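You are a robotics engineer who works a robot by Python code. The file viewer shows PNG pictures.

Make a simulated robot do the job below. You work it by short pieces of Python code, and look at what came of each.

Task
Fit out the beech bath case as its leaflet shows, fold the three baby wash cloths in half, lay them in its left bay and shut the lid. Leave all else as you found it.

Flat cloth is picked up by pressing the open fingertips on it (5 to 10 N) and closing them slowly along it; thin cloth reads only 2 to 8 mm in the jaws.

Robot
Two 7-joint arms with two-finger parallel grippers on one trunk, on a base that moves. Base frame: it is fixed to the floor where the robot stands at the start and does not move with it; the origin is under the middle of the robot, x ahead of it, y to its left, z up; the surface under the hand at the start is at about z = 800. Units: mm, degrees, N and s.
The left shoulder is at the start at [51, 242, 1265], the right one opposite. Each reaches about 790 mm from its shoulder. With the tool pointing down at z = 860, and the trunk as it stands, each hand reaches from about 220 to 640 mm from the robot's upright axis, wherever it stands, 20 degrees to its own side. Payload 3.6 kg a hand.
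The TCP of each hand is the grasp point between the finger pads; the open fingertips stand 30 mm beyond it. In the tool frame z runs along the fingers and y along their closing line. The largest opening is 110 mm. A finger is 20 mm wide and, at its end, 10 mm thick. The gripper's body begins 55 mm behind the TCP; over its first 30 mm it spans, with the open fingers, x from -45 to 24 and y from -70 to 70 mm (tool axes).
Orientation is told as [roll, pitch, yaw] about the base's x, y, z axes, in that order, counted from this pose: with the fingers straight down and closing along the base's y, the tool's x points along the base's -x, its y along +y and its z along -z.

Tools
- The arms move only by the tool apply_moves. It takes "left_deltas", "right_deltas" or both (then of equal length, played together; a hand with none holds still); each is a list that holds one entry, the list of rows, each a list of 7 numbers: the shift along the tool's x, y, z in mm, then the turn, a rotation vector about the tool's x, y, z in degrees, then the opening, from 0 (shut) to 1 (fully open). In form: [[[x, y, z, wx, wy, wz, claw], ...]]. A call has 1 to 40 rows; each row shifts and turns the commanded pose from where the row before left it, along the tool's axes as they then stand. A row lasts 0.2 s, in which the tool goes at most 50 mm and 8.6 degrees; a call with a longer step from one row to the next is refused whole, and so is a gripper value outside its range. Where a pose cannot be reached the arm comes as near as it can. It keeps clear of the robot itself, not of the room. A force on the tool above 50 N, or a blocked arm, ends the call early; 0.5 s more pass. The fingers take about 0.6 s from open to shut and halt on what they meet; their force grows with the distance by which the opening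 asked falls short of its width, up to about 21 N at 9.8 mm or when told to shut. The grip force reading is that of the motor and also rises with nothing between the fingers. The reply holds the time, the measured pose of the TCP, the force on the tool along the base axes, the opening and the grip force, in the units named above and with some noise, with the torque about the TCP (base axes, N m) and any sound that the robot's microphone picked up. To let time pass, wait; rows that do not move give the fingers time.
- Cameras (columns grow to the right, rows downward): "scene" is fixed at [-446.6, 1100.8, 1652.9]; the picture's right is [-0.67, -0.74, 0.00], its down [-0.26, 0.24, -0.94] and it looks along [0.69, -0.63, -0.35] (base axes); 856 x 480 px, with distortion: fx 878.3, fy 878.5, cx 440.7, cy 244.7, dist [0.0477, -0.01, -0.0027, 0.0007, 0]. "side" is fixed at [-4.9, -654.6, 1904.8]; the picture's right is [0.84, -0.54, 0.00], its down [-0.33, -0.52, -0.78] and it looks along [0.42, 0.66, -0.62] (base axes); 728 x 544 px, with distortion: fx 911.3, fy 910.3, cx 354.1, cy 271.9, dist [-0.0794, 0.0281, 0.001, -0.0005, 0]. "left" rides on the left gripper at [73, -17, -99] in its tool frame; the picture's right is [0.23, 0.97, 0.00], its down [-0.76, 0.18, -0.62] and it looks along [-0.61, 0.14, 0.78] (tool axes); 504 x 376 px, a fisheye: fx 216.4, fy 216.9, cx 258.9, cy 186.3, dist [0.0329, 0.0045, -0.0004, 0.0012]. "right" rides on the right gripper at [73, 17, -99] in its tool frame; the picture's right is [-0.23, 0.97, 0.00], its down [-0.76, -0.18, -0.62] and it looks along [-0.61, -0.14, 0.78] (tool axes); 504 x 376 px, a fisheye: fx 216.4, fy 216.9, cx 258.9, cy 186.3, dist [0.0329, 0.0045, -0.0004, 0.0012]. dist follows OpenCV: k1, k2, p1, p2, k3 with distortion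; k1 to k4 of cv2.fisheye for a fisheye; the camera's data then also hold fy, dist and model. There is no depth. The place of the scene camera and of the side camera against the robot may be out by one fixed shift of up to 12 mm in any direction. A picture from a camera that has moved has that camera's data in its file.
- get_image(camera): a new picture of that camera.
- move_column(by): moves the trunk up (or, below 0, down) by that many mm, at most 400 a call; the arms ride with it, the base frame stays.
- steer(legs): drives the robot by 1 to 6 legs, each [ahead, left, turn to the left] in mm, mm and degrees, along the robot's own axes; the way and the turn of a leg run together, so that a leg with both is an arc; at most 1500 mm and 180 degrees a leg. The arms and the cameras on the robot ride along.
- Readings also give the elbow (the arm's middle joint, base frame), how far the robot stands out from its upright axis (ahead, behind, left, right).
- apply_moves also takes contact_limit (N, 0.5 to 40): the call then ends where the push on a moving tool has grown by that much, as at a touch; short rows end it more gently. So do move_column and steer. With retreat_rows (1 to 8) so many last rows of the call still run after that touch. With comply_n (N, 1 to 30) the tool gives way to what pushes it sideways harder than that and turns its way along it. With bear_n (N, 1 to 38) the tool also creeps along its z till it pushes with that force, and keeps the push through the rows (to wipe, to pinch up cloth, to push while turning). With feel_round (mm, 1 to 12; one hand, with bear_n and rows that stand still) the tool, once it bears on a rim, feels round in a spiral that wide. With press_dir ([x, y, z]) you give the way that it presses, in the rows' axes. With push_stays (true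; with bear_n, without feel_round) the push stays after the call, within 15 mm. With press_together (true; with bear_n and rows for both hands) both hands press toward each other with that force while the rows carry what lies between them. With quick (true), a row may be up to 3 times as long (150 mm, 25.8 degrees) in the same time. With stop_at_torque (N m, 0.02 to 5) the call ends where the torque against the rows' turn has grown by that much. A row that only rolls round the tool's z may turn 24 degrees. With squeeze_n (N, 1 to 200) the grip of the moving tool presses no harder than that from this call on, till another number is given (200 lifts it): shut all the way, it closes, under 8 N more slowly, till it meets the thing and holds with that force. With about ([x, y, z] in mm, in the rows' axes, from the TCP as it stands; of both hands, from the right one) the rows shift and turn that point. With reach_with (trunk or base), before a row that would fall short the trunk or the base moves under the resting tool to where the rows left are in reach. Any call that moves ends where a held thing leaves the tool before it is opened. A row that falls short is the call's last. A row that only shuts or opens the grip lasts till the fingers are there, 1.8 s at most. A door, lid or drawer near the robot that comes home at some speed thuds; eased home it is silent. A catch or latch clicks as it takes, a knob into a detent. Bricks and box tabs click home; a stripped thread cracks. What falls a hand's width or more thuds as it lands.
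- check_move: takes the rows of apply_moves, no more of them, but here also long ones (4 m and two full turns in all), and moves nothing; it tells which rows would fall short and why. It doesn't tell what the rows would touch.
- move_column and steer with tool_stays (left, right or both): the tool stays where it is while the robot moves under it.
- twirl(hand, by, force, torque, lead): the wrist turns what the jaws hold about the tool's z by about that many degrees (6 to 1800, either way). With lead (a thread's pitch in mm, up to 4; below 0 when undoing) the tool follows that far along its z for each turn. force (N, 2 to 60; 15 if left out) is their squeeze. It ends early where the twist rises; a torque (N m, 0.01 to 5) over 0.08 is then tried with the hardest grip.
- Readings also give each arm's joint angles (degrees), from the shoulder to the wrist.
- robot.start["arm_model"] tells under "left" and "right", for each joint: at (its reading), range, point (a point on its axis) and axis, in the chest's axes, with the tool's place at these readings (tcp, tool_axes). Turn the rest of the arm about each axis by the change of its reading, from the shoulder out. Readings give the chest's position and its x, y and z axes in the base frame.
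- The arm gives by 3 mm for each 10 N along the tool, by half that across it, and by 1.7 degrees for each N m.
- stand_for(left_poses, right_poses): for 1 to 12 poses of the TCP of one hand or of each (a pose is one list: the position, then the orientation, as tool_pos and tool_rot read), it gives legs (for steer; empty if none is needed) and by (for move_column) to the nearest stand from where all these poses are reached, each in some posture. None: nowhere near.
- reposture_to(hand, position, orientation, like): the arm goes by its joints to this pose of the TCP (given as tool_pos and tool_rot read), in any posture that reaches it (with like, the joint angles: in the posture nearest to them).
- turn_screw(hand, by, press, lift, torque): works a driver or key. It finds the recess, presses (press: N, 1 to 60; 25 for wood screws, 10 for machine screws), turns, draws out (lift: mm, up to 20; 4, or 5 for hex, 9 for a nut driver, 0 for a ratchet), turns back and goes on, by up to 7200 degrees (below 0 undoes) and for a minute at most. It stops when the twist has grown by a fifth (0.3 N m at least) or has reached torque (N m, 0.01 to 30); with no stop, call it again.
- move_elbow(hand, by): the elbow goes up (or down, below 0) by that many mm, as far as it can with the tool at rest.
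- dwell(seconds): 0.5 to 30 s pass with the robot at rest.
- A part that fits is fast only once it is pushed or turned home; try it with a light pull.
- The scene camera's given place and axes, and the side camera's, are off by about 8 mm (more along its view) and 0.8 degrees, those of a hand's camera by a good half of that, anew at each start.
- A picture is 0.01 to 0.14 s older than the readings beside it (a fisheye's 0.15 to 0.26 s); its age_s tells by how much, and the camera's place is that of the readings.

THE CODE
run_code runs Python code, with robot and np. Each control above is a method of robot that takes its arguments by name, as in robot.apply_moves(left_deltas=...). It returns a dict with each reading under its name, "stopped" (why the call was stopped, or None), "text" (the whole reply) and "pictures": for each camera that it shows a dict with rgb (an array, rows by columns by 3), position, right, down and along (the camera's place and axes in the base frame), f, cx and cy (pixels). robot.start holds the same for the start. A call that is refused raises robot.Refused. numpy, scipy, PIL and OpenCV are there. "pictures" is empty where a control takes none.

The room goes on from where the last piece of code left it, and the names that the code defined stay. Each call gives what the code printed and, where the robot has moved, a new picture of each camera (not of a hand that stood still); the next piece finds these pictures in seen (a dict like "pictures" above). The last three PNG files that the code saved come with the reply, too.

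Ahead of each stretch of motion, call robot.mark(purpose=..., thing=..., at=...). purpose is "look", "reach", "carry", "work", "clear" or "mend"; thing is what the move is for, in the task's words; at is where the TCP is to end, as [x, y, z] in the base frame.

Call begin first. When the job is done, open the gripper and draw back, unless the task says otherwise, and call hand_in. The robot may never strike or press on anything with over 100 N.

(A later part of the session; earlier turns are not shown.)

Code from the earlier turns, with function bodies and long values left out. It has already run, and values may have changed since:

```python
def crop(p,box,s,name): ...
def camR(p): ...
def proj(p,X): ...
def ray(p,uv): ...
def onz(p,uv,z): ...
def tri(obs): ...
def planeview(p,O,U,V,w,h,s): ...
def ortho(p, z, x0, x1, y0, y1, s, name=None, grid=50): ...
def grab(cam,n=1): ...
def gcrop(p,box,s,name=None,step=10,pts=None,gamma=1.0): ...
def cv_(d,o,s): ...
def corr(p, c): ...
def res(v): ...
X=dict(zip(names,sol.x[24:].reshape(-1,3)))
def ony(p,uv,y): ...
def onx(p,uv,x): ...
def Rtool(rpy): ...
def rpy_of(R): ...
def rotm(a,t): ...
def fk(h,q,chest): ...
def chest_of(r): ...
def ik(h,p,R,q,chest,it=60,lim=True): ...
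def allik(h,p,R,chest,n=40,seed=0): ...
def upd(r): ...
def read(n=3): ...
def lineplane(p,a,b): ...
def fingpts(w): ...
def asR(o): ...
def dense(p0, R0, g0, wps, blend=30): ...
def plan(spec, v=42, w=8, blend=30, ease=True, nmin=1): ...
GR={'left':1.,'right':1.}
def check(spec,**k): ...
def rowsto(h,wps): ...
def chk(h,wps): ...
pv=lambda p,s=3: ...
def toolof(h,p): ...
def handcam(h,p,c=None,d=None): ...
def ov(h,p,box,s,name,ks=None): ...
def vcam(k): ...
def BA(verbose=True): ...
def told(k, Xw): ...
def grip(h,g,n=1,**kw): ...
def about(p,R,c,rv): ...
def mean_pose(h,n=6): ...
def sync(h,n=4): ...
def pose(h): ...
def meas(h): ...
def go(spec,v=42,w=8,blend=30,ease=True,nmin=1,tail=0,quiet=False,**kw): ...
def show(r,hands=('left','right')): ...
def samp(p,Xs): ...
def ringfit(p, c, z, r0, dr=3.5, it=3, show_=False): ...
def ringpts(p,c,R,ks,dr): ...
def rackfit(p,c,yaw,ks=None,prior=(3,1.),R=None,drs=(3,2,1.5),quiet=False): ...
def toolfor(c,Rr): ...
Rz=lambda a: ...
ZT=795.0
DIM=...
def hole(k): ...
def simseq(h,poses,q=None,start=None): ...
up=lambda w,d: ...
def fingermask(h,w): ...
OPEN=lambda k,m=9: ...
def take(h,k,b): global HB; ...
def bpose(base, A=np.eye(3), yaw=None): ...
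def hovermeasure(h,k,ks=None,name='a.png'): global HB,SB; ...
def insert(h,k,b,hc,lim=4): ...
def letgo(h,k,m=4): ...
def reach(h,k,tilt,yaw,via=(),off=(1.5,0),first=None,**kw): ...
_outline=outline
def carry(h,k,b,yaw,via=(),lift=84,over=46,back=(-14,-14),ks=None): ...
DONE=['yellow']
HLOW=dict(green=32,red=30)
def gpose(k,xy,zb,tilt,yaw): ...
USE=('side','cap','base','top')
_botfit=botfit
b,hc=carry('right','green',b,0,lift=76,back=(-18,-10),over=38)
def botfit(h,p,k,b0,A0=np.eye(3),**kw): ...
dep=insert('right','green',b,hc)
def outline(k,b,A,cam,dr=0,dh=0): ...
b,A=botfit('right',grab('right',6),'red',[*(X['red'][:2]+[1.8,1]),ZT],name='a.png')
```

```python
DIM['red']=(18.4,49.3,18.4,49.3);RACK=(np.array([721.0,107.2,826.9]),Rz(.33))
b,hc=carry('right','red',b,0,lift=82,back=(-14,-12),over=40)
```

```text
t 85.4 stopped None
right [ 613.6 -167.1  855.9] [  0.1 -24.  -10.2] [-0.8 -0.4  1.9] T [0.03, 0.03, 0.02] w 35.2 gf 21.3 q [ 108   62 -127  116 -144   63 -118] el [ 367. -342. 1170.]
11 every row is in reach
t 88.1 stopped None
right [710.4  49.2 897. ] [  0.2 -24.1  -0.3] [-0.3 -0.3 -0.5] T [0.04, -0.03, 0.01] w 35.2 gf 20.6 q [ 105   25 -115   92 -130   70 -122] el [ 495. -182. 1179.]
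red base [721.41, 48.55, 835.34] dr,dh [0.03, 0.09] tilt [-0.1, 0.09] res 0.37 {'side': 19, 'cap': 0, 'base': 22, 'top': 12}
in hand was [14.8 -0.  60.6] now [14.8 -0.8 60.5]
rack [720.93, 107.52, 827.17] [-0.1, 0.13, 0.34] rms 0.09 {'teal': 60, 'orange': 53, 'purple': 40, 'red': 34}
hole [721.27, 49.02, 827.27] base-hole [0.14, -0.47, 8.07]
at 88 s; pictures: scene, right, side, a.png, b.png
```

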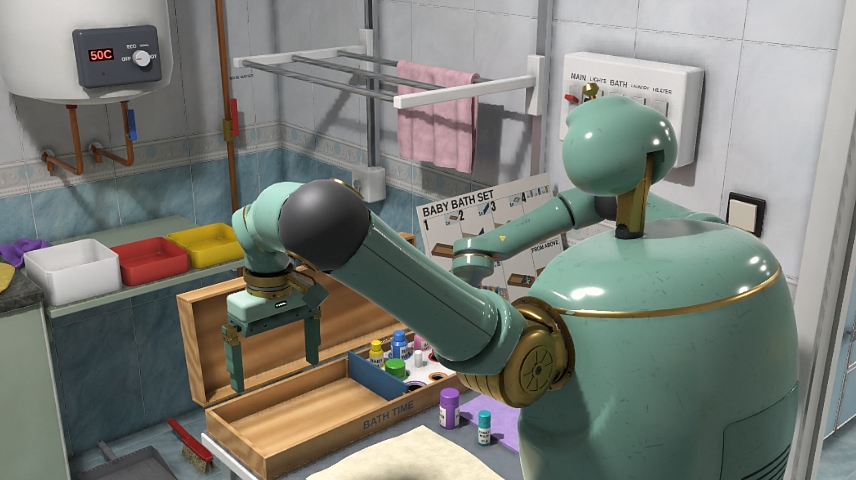

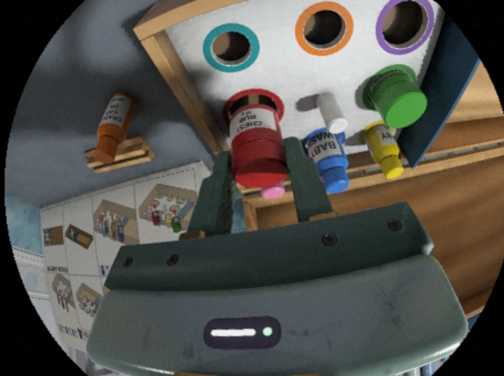

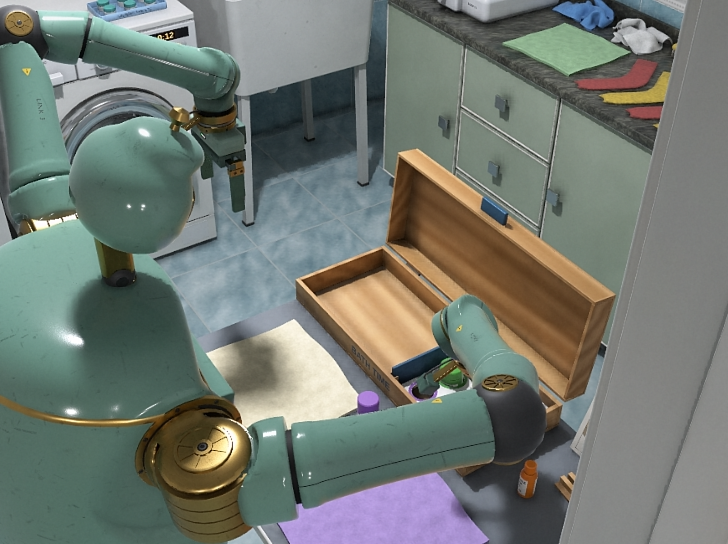

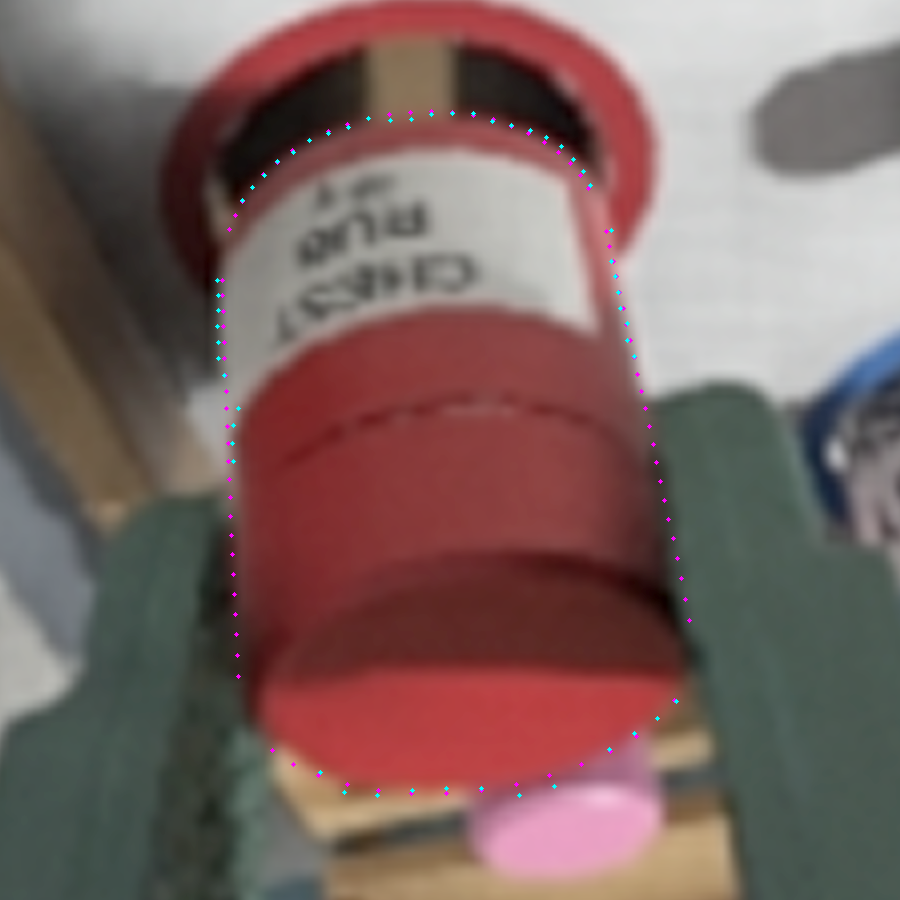

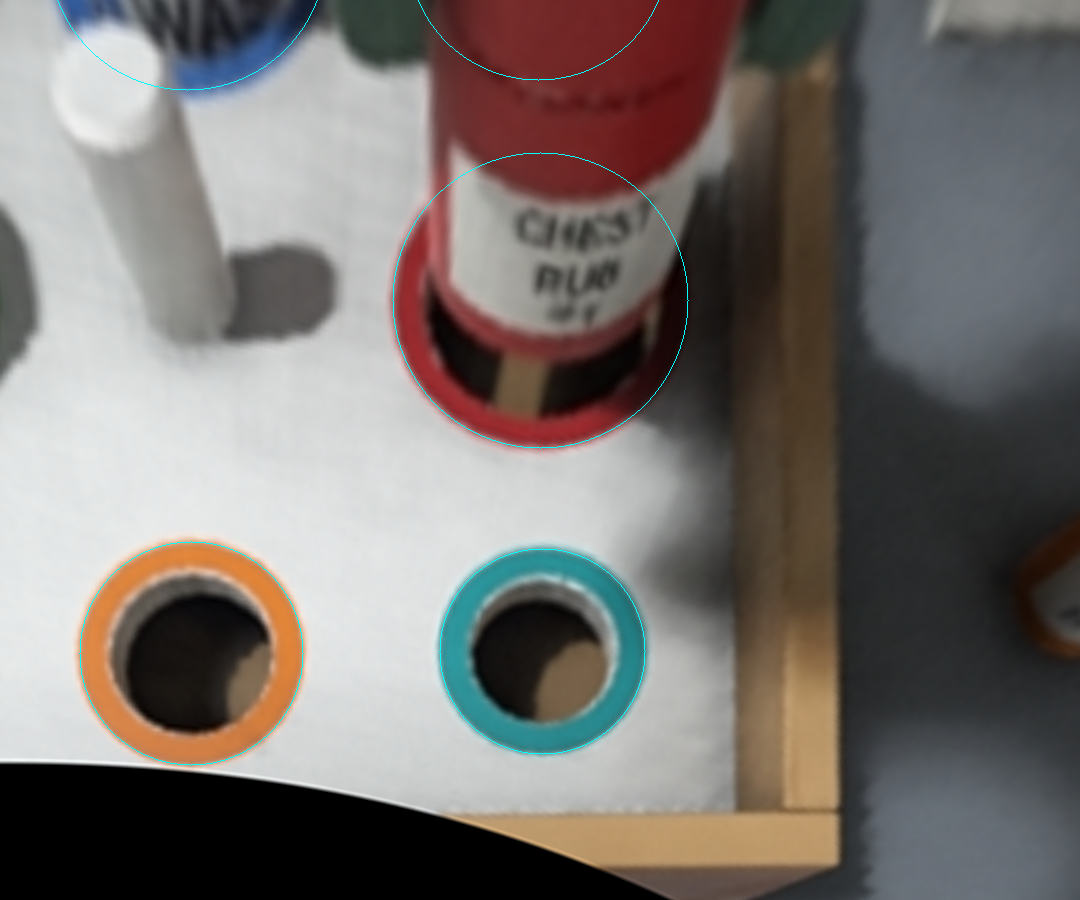

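```python
dep=insert('right','red',b,hc)
HLOW['orange']=28.5
if dep>21:
    DONE.append('red');t,R=letgo('right','red',2.2)
    b,A=reach('right','orange',24,-5,first=(t+[-10,0,56],None,GR['right']),off=(2.5,1))
```

```text
t 90.1 stopped None
right [710.4  49.1 863.4] [  0.1 -24.1  -0.3] [-0.2 -0.4  1.3] T [0.03, 0.0, 0.01] w 35.2 gf 20.9 q [ 101   24 -116   90 -133   67 -120] el [ 498. -177. 1158.]
base now [721.6  48.4 802.1] depth under plate 25.2
t 90.8 stopped None
right [710.7  48.7 862.7] [  0.1 -24.1  -0.3] [-0.2 -0.4 -0.1] T [0.05, -0.02, 0.02] w 41.4 gf 0.0 q [ 101   24 -116   90 -133   67 -120] el [ 498. -177. 1158.]
8 every row is in reach
t 92.8 stopped None
right [679.1 -64.7 855.9] [ -0.3 -24.   -4.9] [-0.1 -0.4  0.2] T [0.06, 0.02, 0.03] w 43.2 gf 0.0 q [ 104   42 -120  102 -138   65 -118] el [ 451. -265. 1165.]
orange base [689.46, -64.66, 794.83] dr,dh [-0.43, 0.25] tilt [0.0, -0.0] res 0.31 {'side': 37, 'cap': 10, 'base': 21, 'top': 15}
axis in tool at h=40: [-1.1  0.8 23.2]
at 93 s; pictures: scene, right, side, a.png
```

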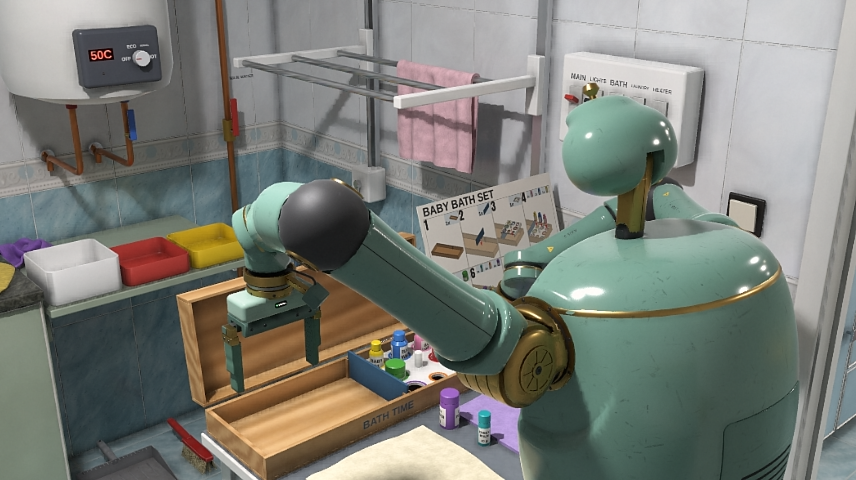

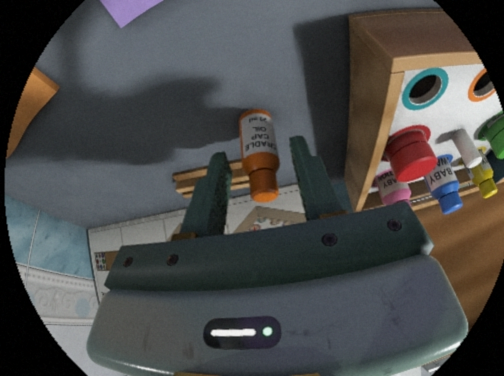

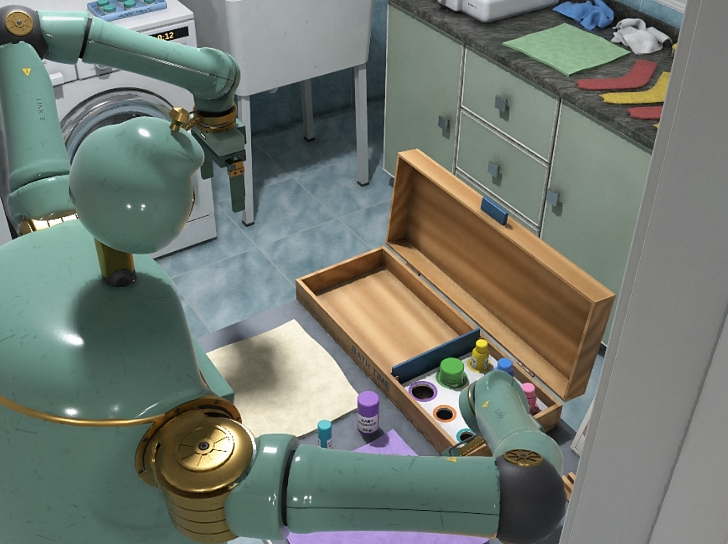

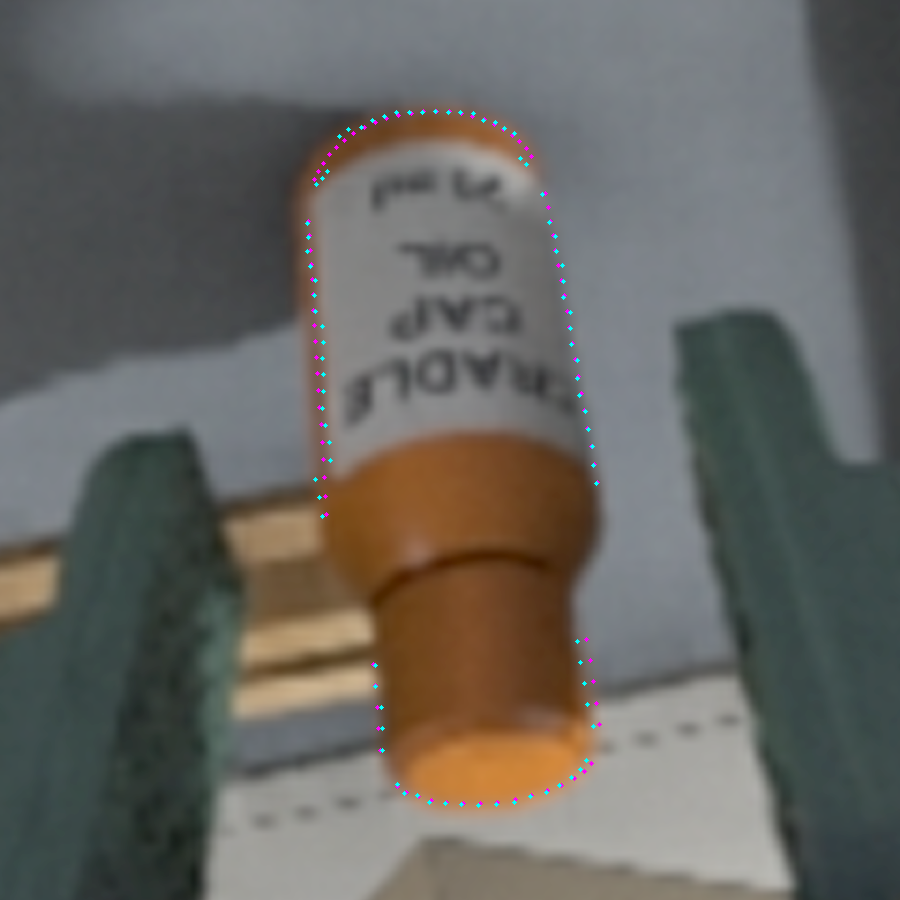

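```python
DIM['orange']=(12.5,43,8.5,64.3)
b,hc=carry('right','orange',b+[.4,-.4,0],0,lift=72,back=(0,-14),over=32)
```

```text
t 93.6 stopped None
right [679.1 -64.9 856.3] [ -0.3 -23.9  -4.9] [-0.1 -0.2 -0.1] T [0.02, 0.0, 0.01] w 23.7 gf 20.5 q [ 104   42 -120  102 -138   65 -118] el [ 451. -265. 1165.]
9 every row is in reach
t 95.9 stopped None
right [652.6 107.5 898.4] [  0.  -23.9  -0.4] [-0.2 -0.3 -0.4] T [0.03, -0.02, 0.02] w 23.7 gf 20.9 q [ 106   18 -115  101 -136   77 -109] el [ 505. -149. 1186.]
orange base [662.05, 107.59, 837.5] dr,dh [-0.07, 0.97] tilt [0.65, 0.04] res 0.20 {'side': 19, 'cap': 7, 'base': 21, 'top': 15}
in hand was [14.8  0.  59.9] now [15.9  0.1 59.4]
rack [719.8, 107.69, 827.0] [-0.01, 0.2, 0.47] rms 0.10 {'teal': 53, 'orange': 36, 'purple': 44}
hole [661.3, 107.2, 827.2] base-hole [0.74, 0.39, 10.3]
at 96 s; pictures: scene, right, side, a.png, b.png
```

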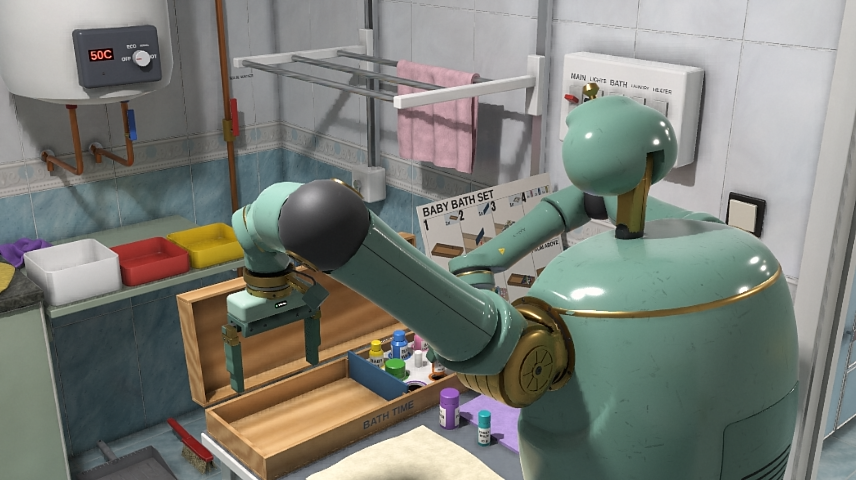

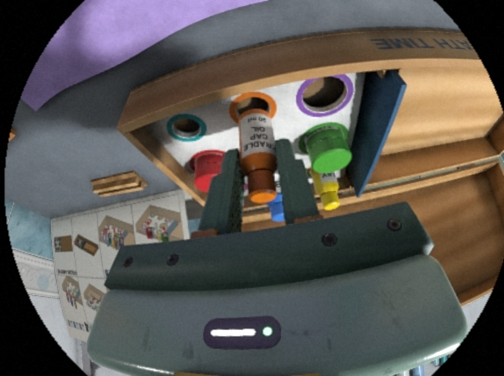

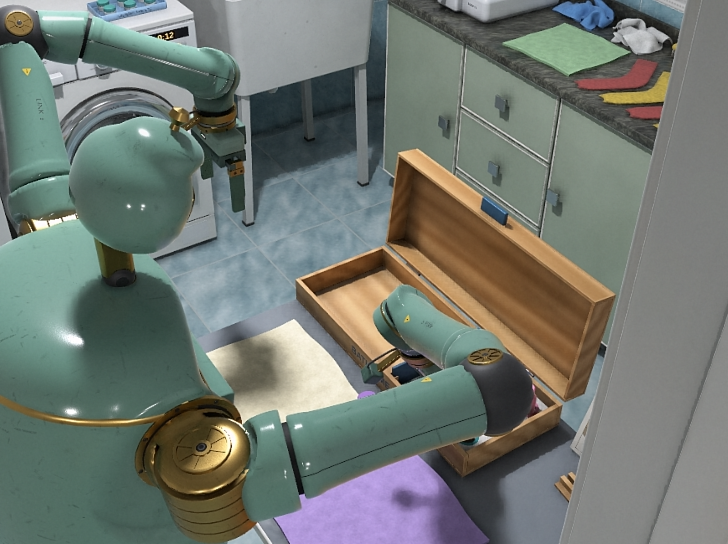

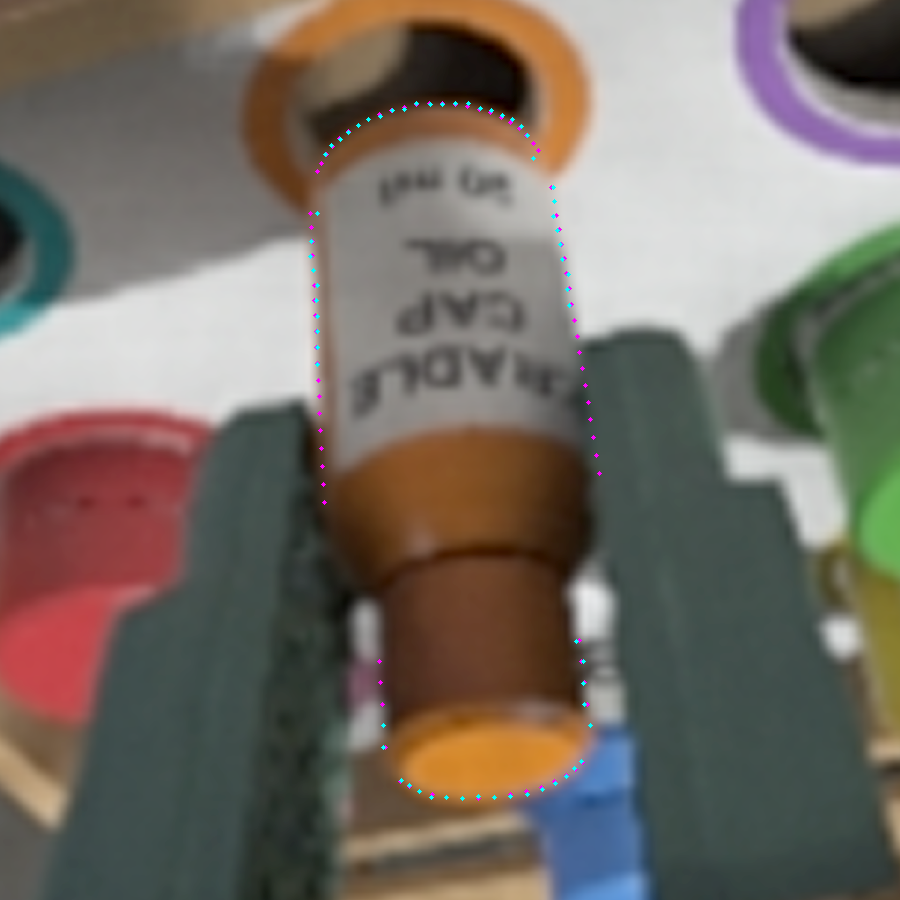

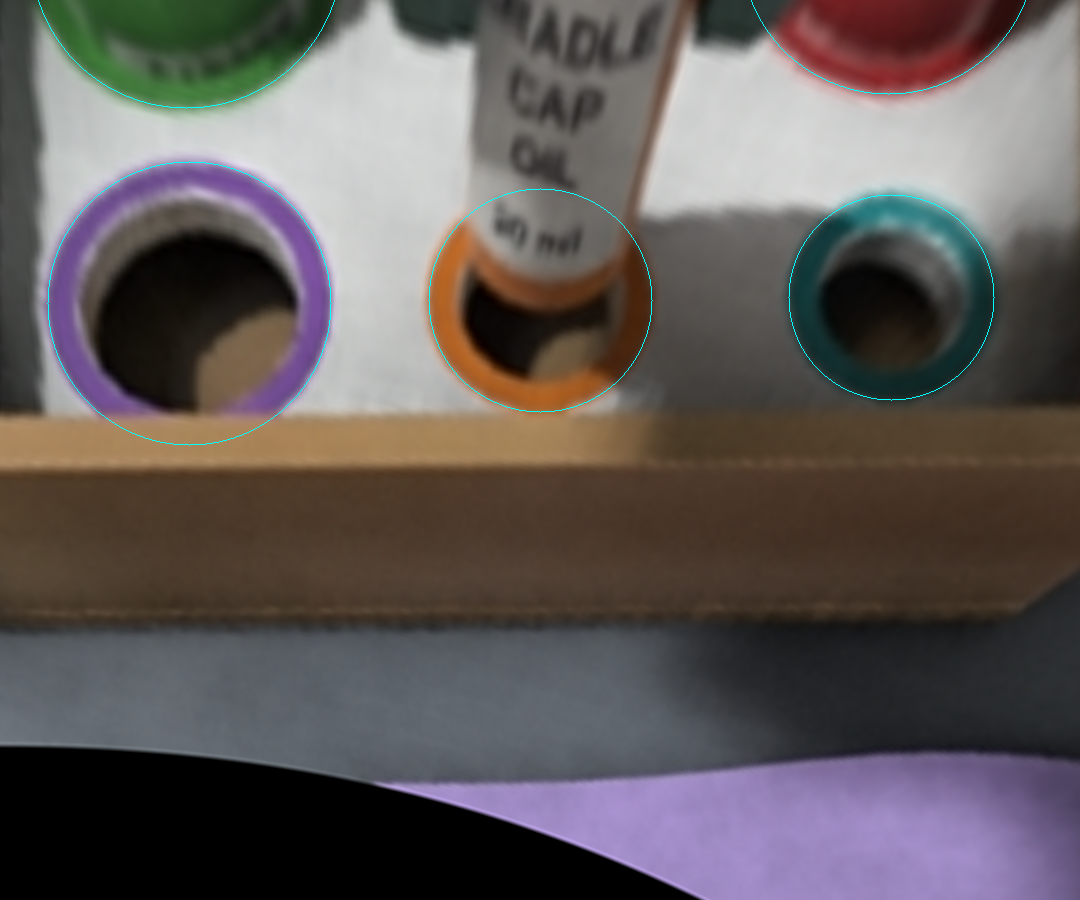

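```python
dep=insert('right','orange',b,hc)
for k,opts in [('purple',[(24,0),(20,0),(20,20)]),('teal',[(24,0),(15,0),(15,25),(10,0),(10,20),(20,40)])]:
    for tilt,yaw in opts:
        g=gpose(k,X[k],ZT,tilt,yaw);pl=gpose(k,hole(k),803,tilt,0)
        o=simseq('right',[up(g,66),g,up(g,75),up(pl,70),pl]);print(k,tilt,yaw,o[1][0],o[1][1],o[4][0],'err',max(a[2] for a in o),'margin',min(a[3] for a in o))
        chk('right',[up(g,66),g,up(g,75),up(pl,70),pl])
```

```text
t 98.5 stopped stopped in row 10 (right hand): the force on the tool changed by as much as was asked; the commanded pose now lies on the row's line, as far along as the tool got
right [652.7 107.4 864.4] [  0.  -23.9  -0.3] [-0.2 -0.2 -0.3] T [0.02, -0.02, 0.0] w 23.7 gf 20.7 q [ 103   17 -117   99 -139   74 -107] el [ 507. -144. 1165.]
base now [662.2 107.5 803.7] depth under plate 23.5
purple 24 0 [ 102    6 -118  111 -147   85  -90] [ 514.  -84. 1161.] [ 101    7 -114   90 -137   76 -108] err 0.2 margin 17
every row is in reach
purple 20 0 [ 102    7 -116  109 -142   84  -94] [ 514.  -89. 1160.] [ 100    7 -113   87 -132   76 -113] err 0.2 margin 22
every row is in reach
purple 20 20 [ 102   11 -117  111 -141   74 -109] [ 513. -112. 1164.] [ 101    7 -114   87 -131   76 -113] err 0.2 margin 23
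every row is in reach
teal 24 0 [ 102    2 -120  124 -154   95  -77] [ 514.  -60. 1162.] [ 103   27 -118  104 -140   71 -110] err 0.1 margin 10
every row is in reach
teal 15 0 [ 101    6 -116  121 -143   89  -85] [ 514.  -83. 1156.] [ 102   26 -115   97 -127   73 -123] err 0.1 margin 19
every row is in reach
teal 15 25 [ 103    9 -118  124 -142   78 -104] [ 513. -102. 1166.] [ 103   26 -116   97 -126   72 -122] err 0.1 margin 16
every row is in reach
teal 10 0 [ 100    8 -114  118 -137   87  -89] [ 514.  -92. 1152.] [ 101   25 -113   92 -121   75 -130] err 0.1 margin 21
every row is in reach
teal 10 20 [ 102    9 -116  120 -135   80 -106] [ 514. -100. 1163.] [ 102   25 -115   92 -119   74 -130] err 0.1 margin 20
every row is in reach
teal 20 40 [ 104   12 -121  127 -149   72 -112] [ 511. -119. 1169.] [ 104   26 -118  101 -133   70 -115] err 0.1 margin 12
every row is in reach
at 98 s; pictures: scene, right, side
```

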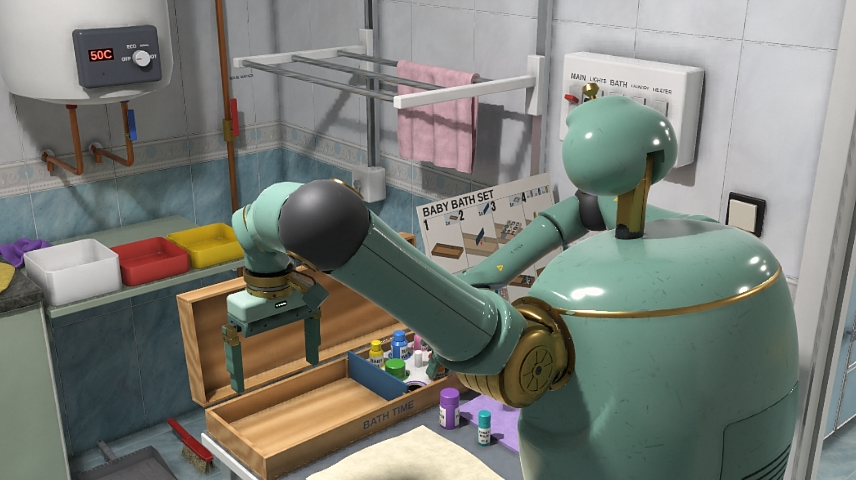

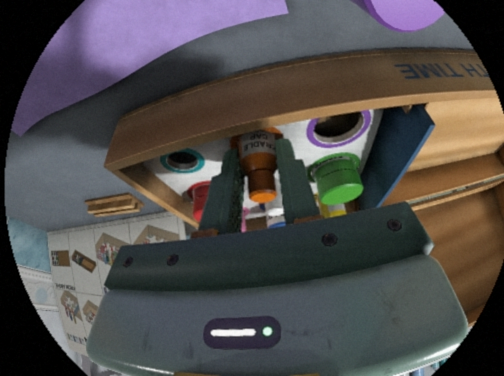

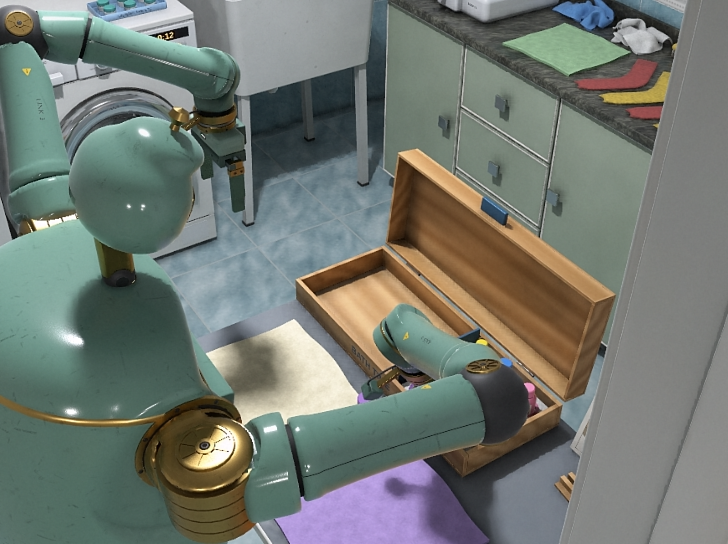

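```python
DONE.append('orange');t,R=letgo('right','orange',4)
HLOW['purple']=33;HLOW['teal']=30
b,A=reach('right','purple',18,0,first=(t+[-10,2,58],None,GR['right']),off=(0.5,1))
```

```text
t 99.0 stopped None
right [652.8 106.8 863.7] [  0.  -23.9  -0.3] [-0.2 -0.3 -0.2] T [0.03, -0.02, 0.01] w 32.7 gf 0.1 q [ 102   17 -117   99 -139   74 -107] el [ 507. -144. 1164.]
8 every row is in reach
t 101.1 stopped None
right [551.3 171.5 859.1] [  0.1 -18.1  -0.2] [ 0.  -0.2  0. ] T [0.02, 0.0, 0.02] w 52.0 gf 0.0 q [ 103    7 -116  108 -138   82  -95] el [ 514.  -89. 1166.]
purple base [557.83, 171.22, 794.98] dr,dh [-0.1, 0.23] tilt [-0.0, 0.0] res 0.57 {'side': 60, 'cap': 0, 'base': 14, 'top': 15}
axis in tool at h=40: [ 0.8 -0.5 24.8]
at 101 s; pictures: scene, right, side, a.png
```

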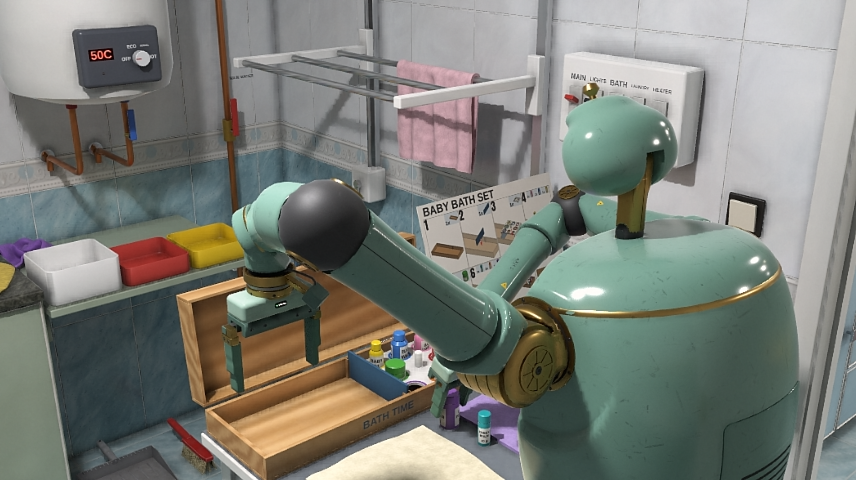

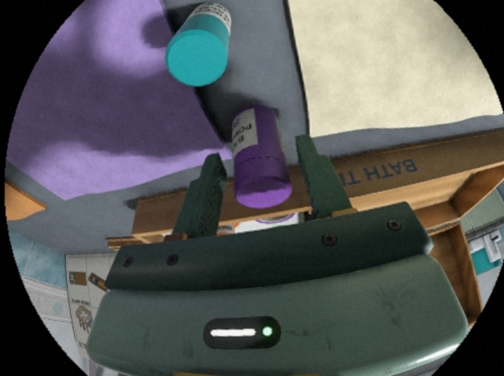

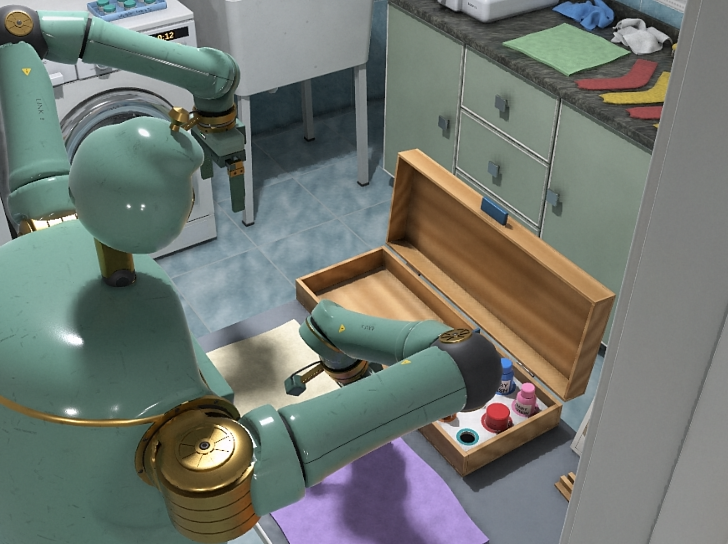

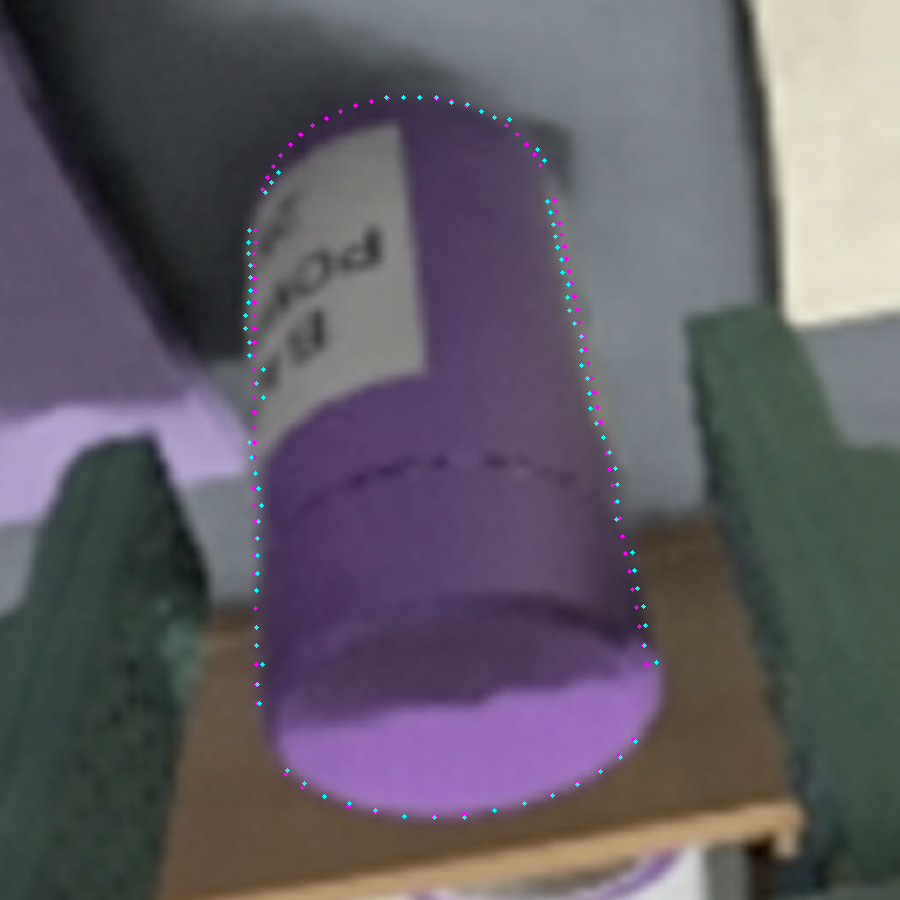

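```python
RACK=(np.array([720.0,107.4,827.0]),Rz(.36))
b,hc=carry('right','purple',b,0,lift=72,back=(-4,0),over=30,ks=['purple','teal','orange'])
```

```text
t 102.3 stopped None
right [551.2 170.8 859.2] [  0.  -18.   -0.2] [ 0.1 -0.1 -0.2] T [0.02, 0.02, 0.01] w 33.6 gf 20.7 q [ 102    7 -115  108 -139   83  -95] el [ 514.  -91. 1162.]
7 every row is in reach
t 104.2 stopped None
right [655.  165.2 899.9] [  0.1 -18.   -0.2] [-0.3 -0.3 -0.6] T [0.04, -0.04, 0.02] w 33.6 gf 21.0 q [ 105    8 -112   89 -125   78 -116] el [ 514.  -94. 1182.]
purple base [662.02, 164.56, 835.99] dr,dh [0.09, 0.51] tilt [-0.41, 0.2] res 0.36 {'side': 22, 'cap': 0, 'base': 24, 'top': 14}
in hand was [13.3 -0.  62.8] now [12.9 -0.6 62.8]
rack [720.07, 107.44, 827.43] [-0.0, 0.19, 0.38] rms 0.12 {'purple': 25, 'teal': 60, 'orange': 42}
hole [661.18, 165.54, 827.62] base-hole [0.83, -0.98, 8.37]
at 104 s; pictures: scene, right, side, a.png, b.png
```

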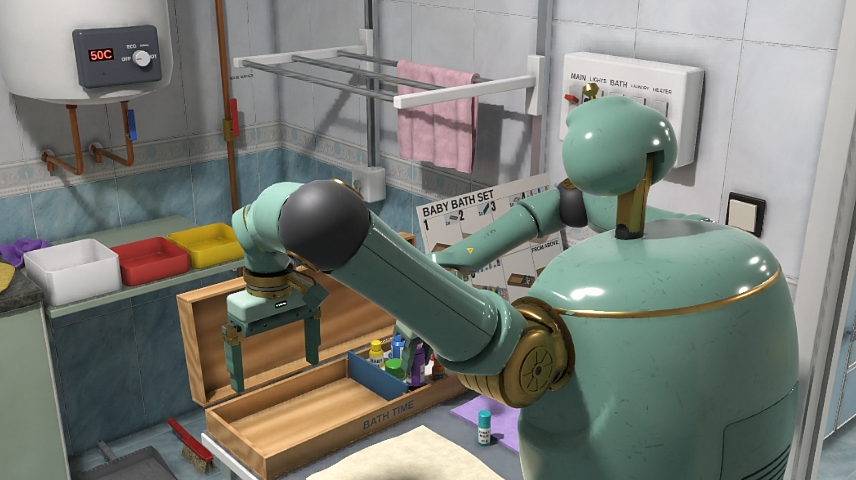

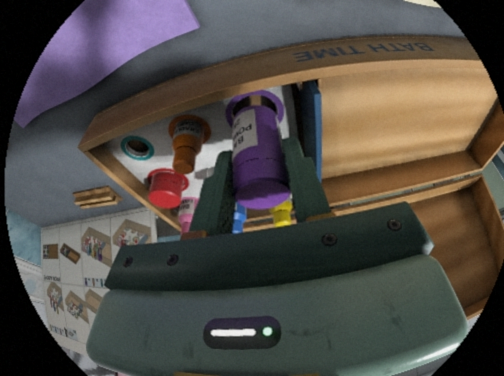

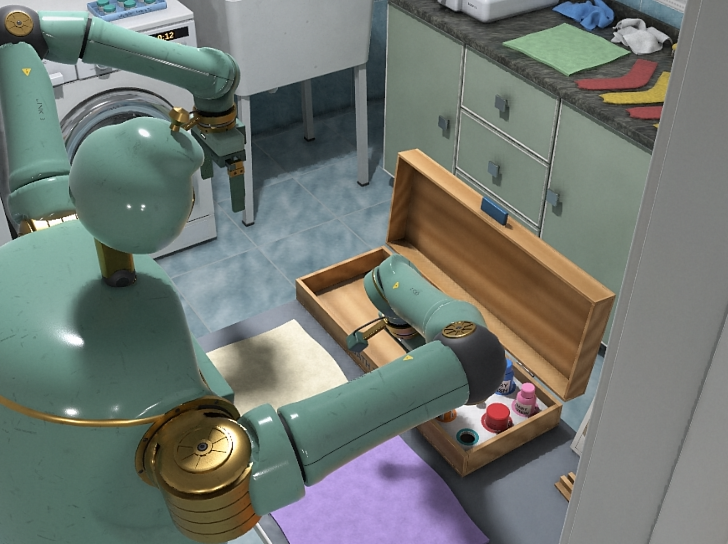

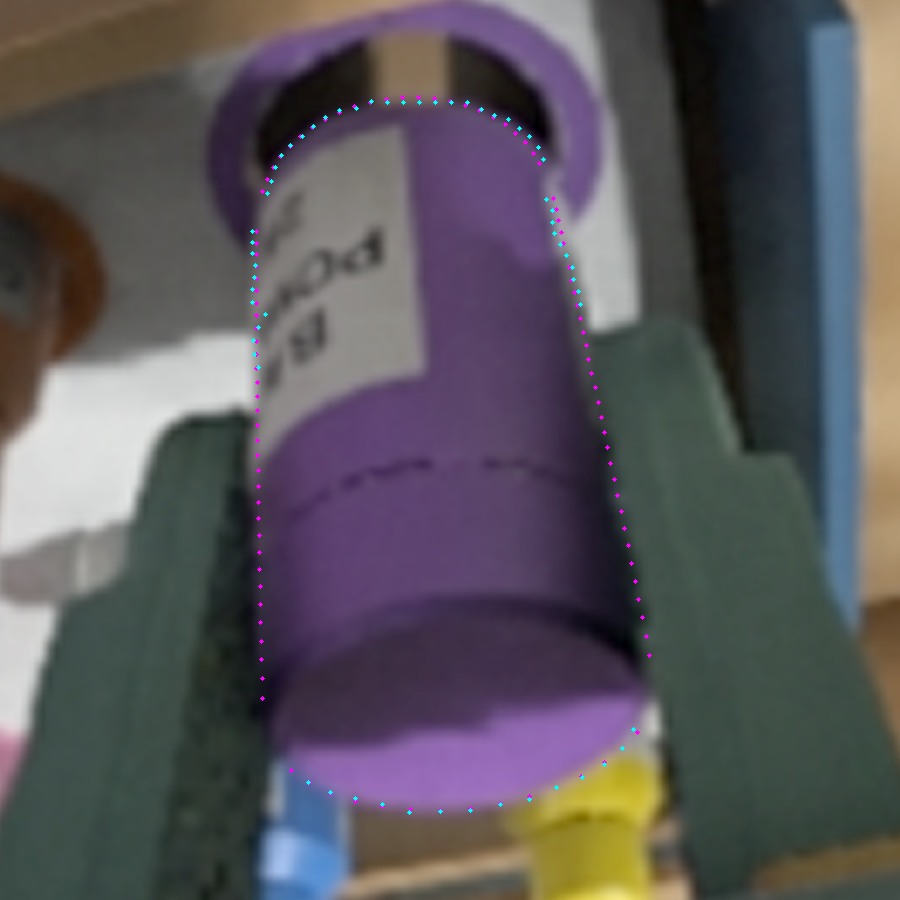

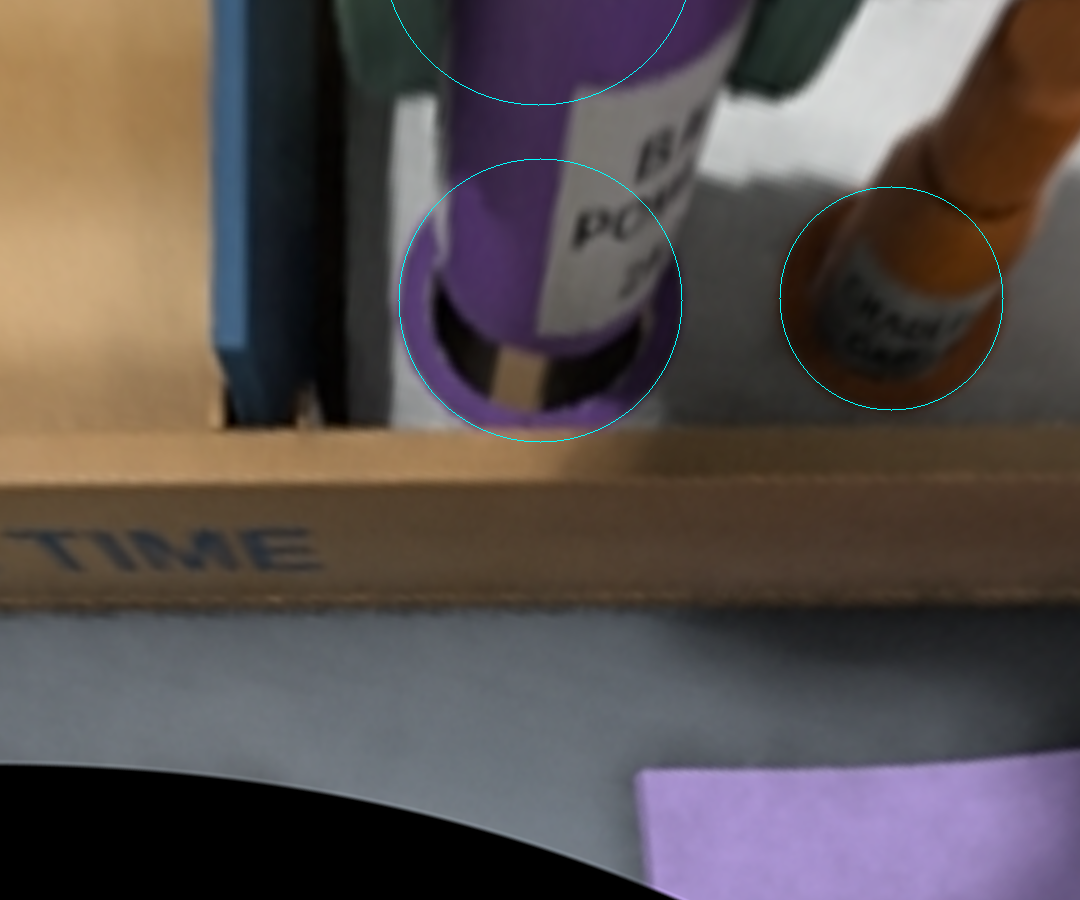

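```python
dep=insert('right','purple',b,hc)
if dep>21:
    DONE.append('purple');t,R=letgo('right','purple',3)
    b,A=reach('right','teal',15,0,first=(t+[-10,0,56],None,GR['right']),off=(0.5,1))
```

```text
t 106.6 stopped stopped in row 9 (right hand): the force on the tool changed by as much as was asked; the commanded pose now lies on the row's line, as far along as the tool got
right [654.8 166.3 866.5] [  0.1 -18.   -0.2] [-0.1 -0.3 -0.3] T [0.04, -0.01, 0.02] w 33.6 gf 21.0 q [ 101    7 -113   86 -128   77 -115] el [ 514.  -89. 1157.]
base now [661.9 165.8 802.8] depth under plate 24.8
t 107.5 stopped None
right [654.4 166.4 866.3] [  0.  -17.9  -0.2] [ 0.  -0.2  0. ] T [0.02, 0.0, 0.0] w 39.6 gf 0.1 q [ 101    7 -113   87 -128   77 -115] el [ 514.  -89. 1157.]
9 every row is in reach
t 109.8 stopped None
right [468.7 164.9 856.6] [ -0.2 -15.1   0.1] [-0.2  0.   0.1] T [-0.01, -0.01, 0.0] w 39.6 gf 0.0 q [ 102    5 -117  121 -142   88  -83] el [ 515.  -79. 1163.]
teal base [474.9, 165.01, 794.9] dr,dh [-0.05, -0.25] tilt [-0.0, 0.0] res 0.21 {'side': 56, 'cap': 0, 'base': 13, 'top': 15}
axis in tool at h=40: [-0.6 -0.2 22.3]
at 110 s; pictures: scene, right, side, a.png
```

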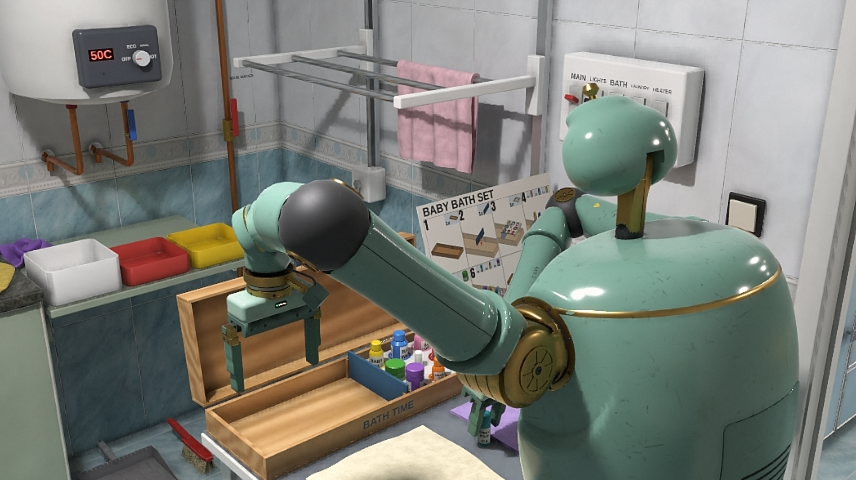

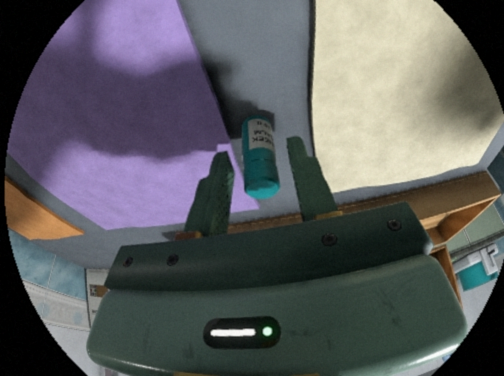

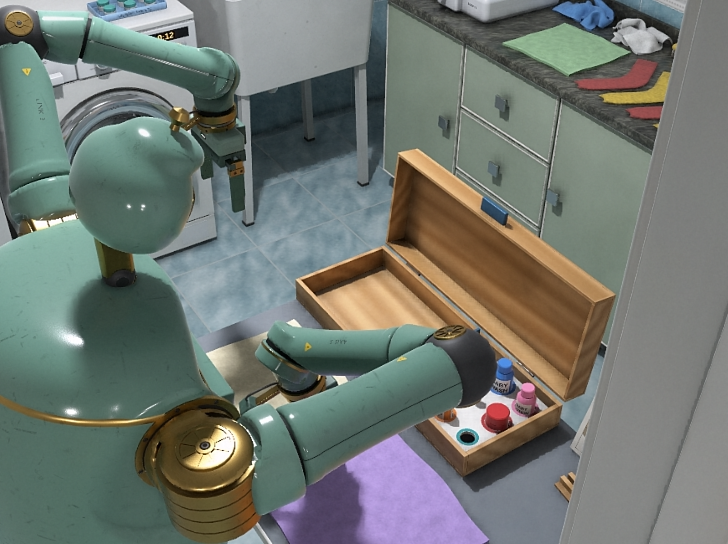

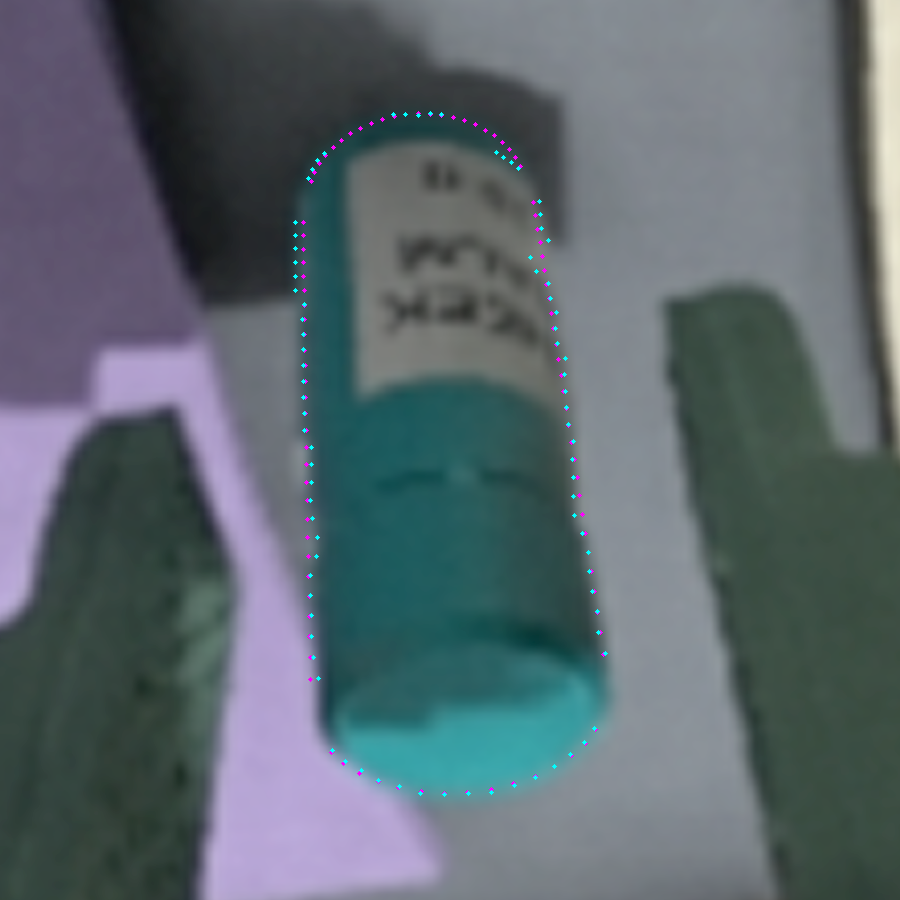

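```python
b,hc=carry('right','teal',b,0,lift=66,back=(-8,2),over=32,ks=['teal','orange','purple'])
```

```text
t 110.4 stopped None
right [469.1 164.9 856.5] [ -0.3 -15.1   0.1] [ 0.1 -0.5  0.9] T [-0.03, 0.0, 0.0] w 21.2 gf 21.0 q [ 102    5 -117  121 -141   88  -83] el [ 515.  -78. 1163.]
9 every row is in reach
t 112.9 stopped None
right [655.7  48.  896.8] [ -0.1 -14.9   0. ] [ 0.  -0.2 -0.2] T [0.03, 0.01, 0.01] w 21.2 gf 20.8 q [ 107   27 -115  100 -123   75 -124] el [ 490. -193. 1190.]
teal base [661.93, 48.05, 834.97] dr,dh [0.07, 0.22] tilt [0.14, 0.19] res 0.36 {'side': 15, 'cap': 0, 'base': 23, 'top': 9}
in hand was [ 9.8  0.  60.9] now [ 9.8  0.  60.8]
rack [719.8, 107.82, 827.07] [0.05, 0.02, 0.49] rms 0.10 {'teal': 44, 'orange': 43, 'purple': 31}
hole [661.8, 48.83, 827.04] base-hole [0.13, -0.78, 7.93]
at 113 s; pictures: scene, right, side, a.png, b.png
```

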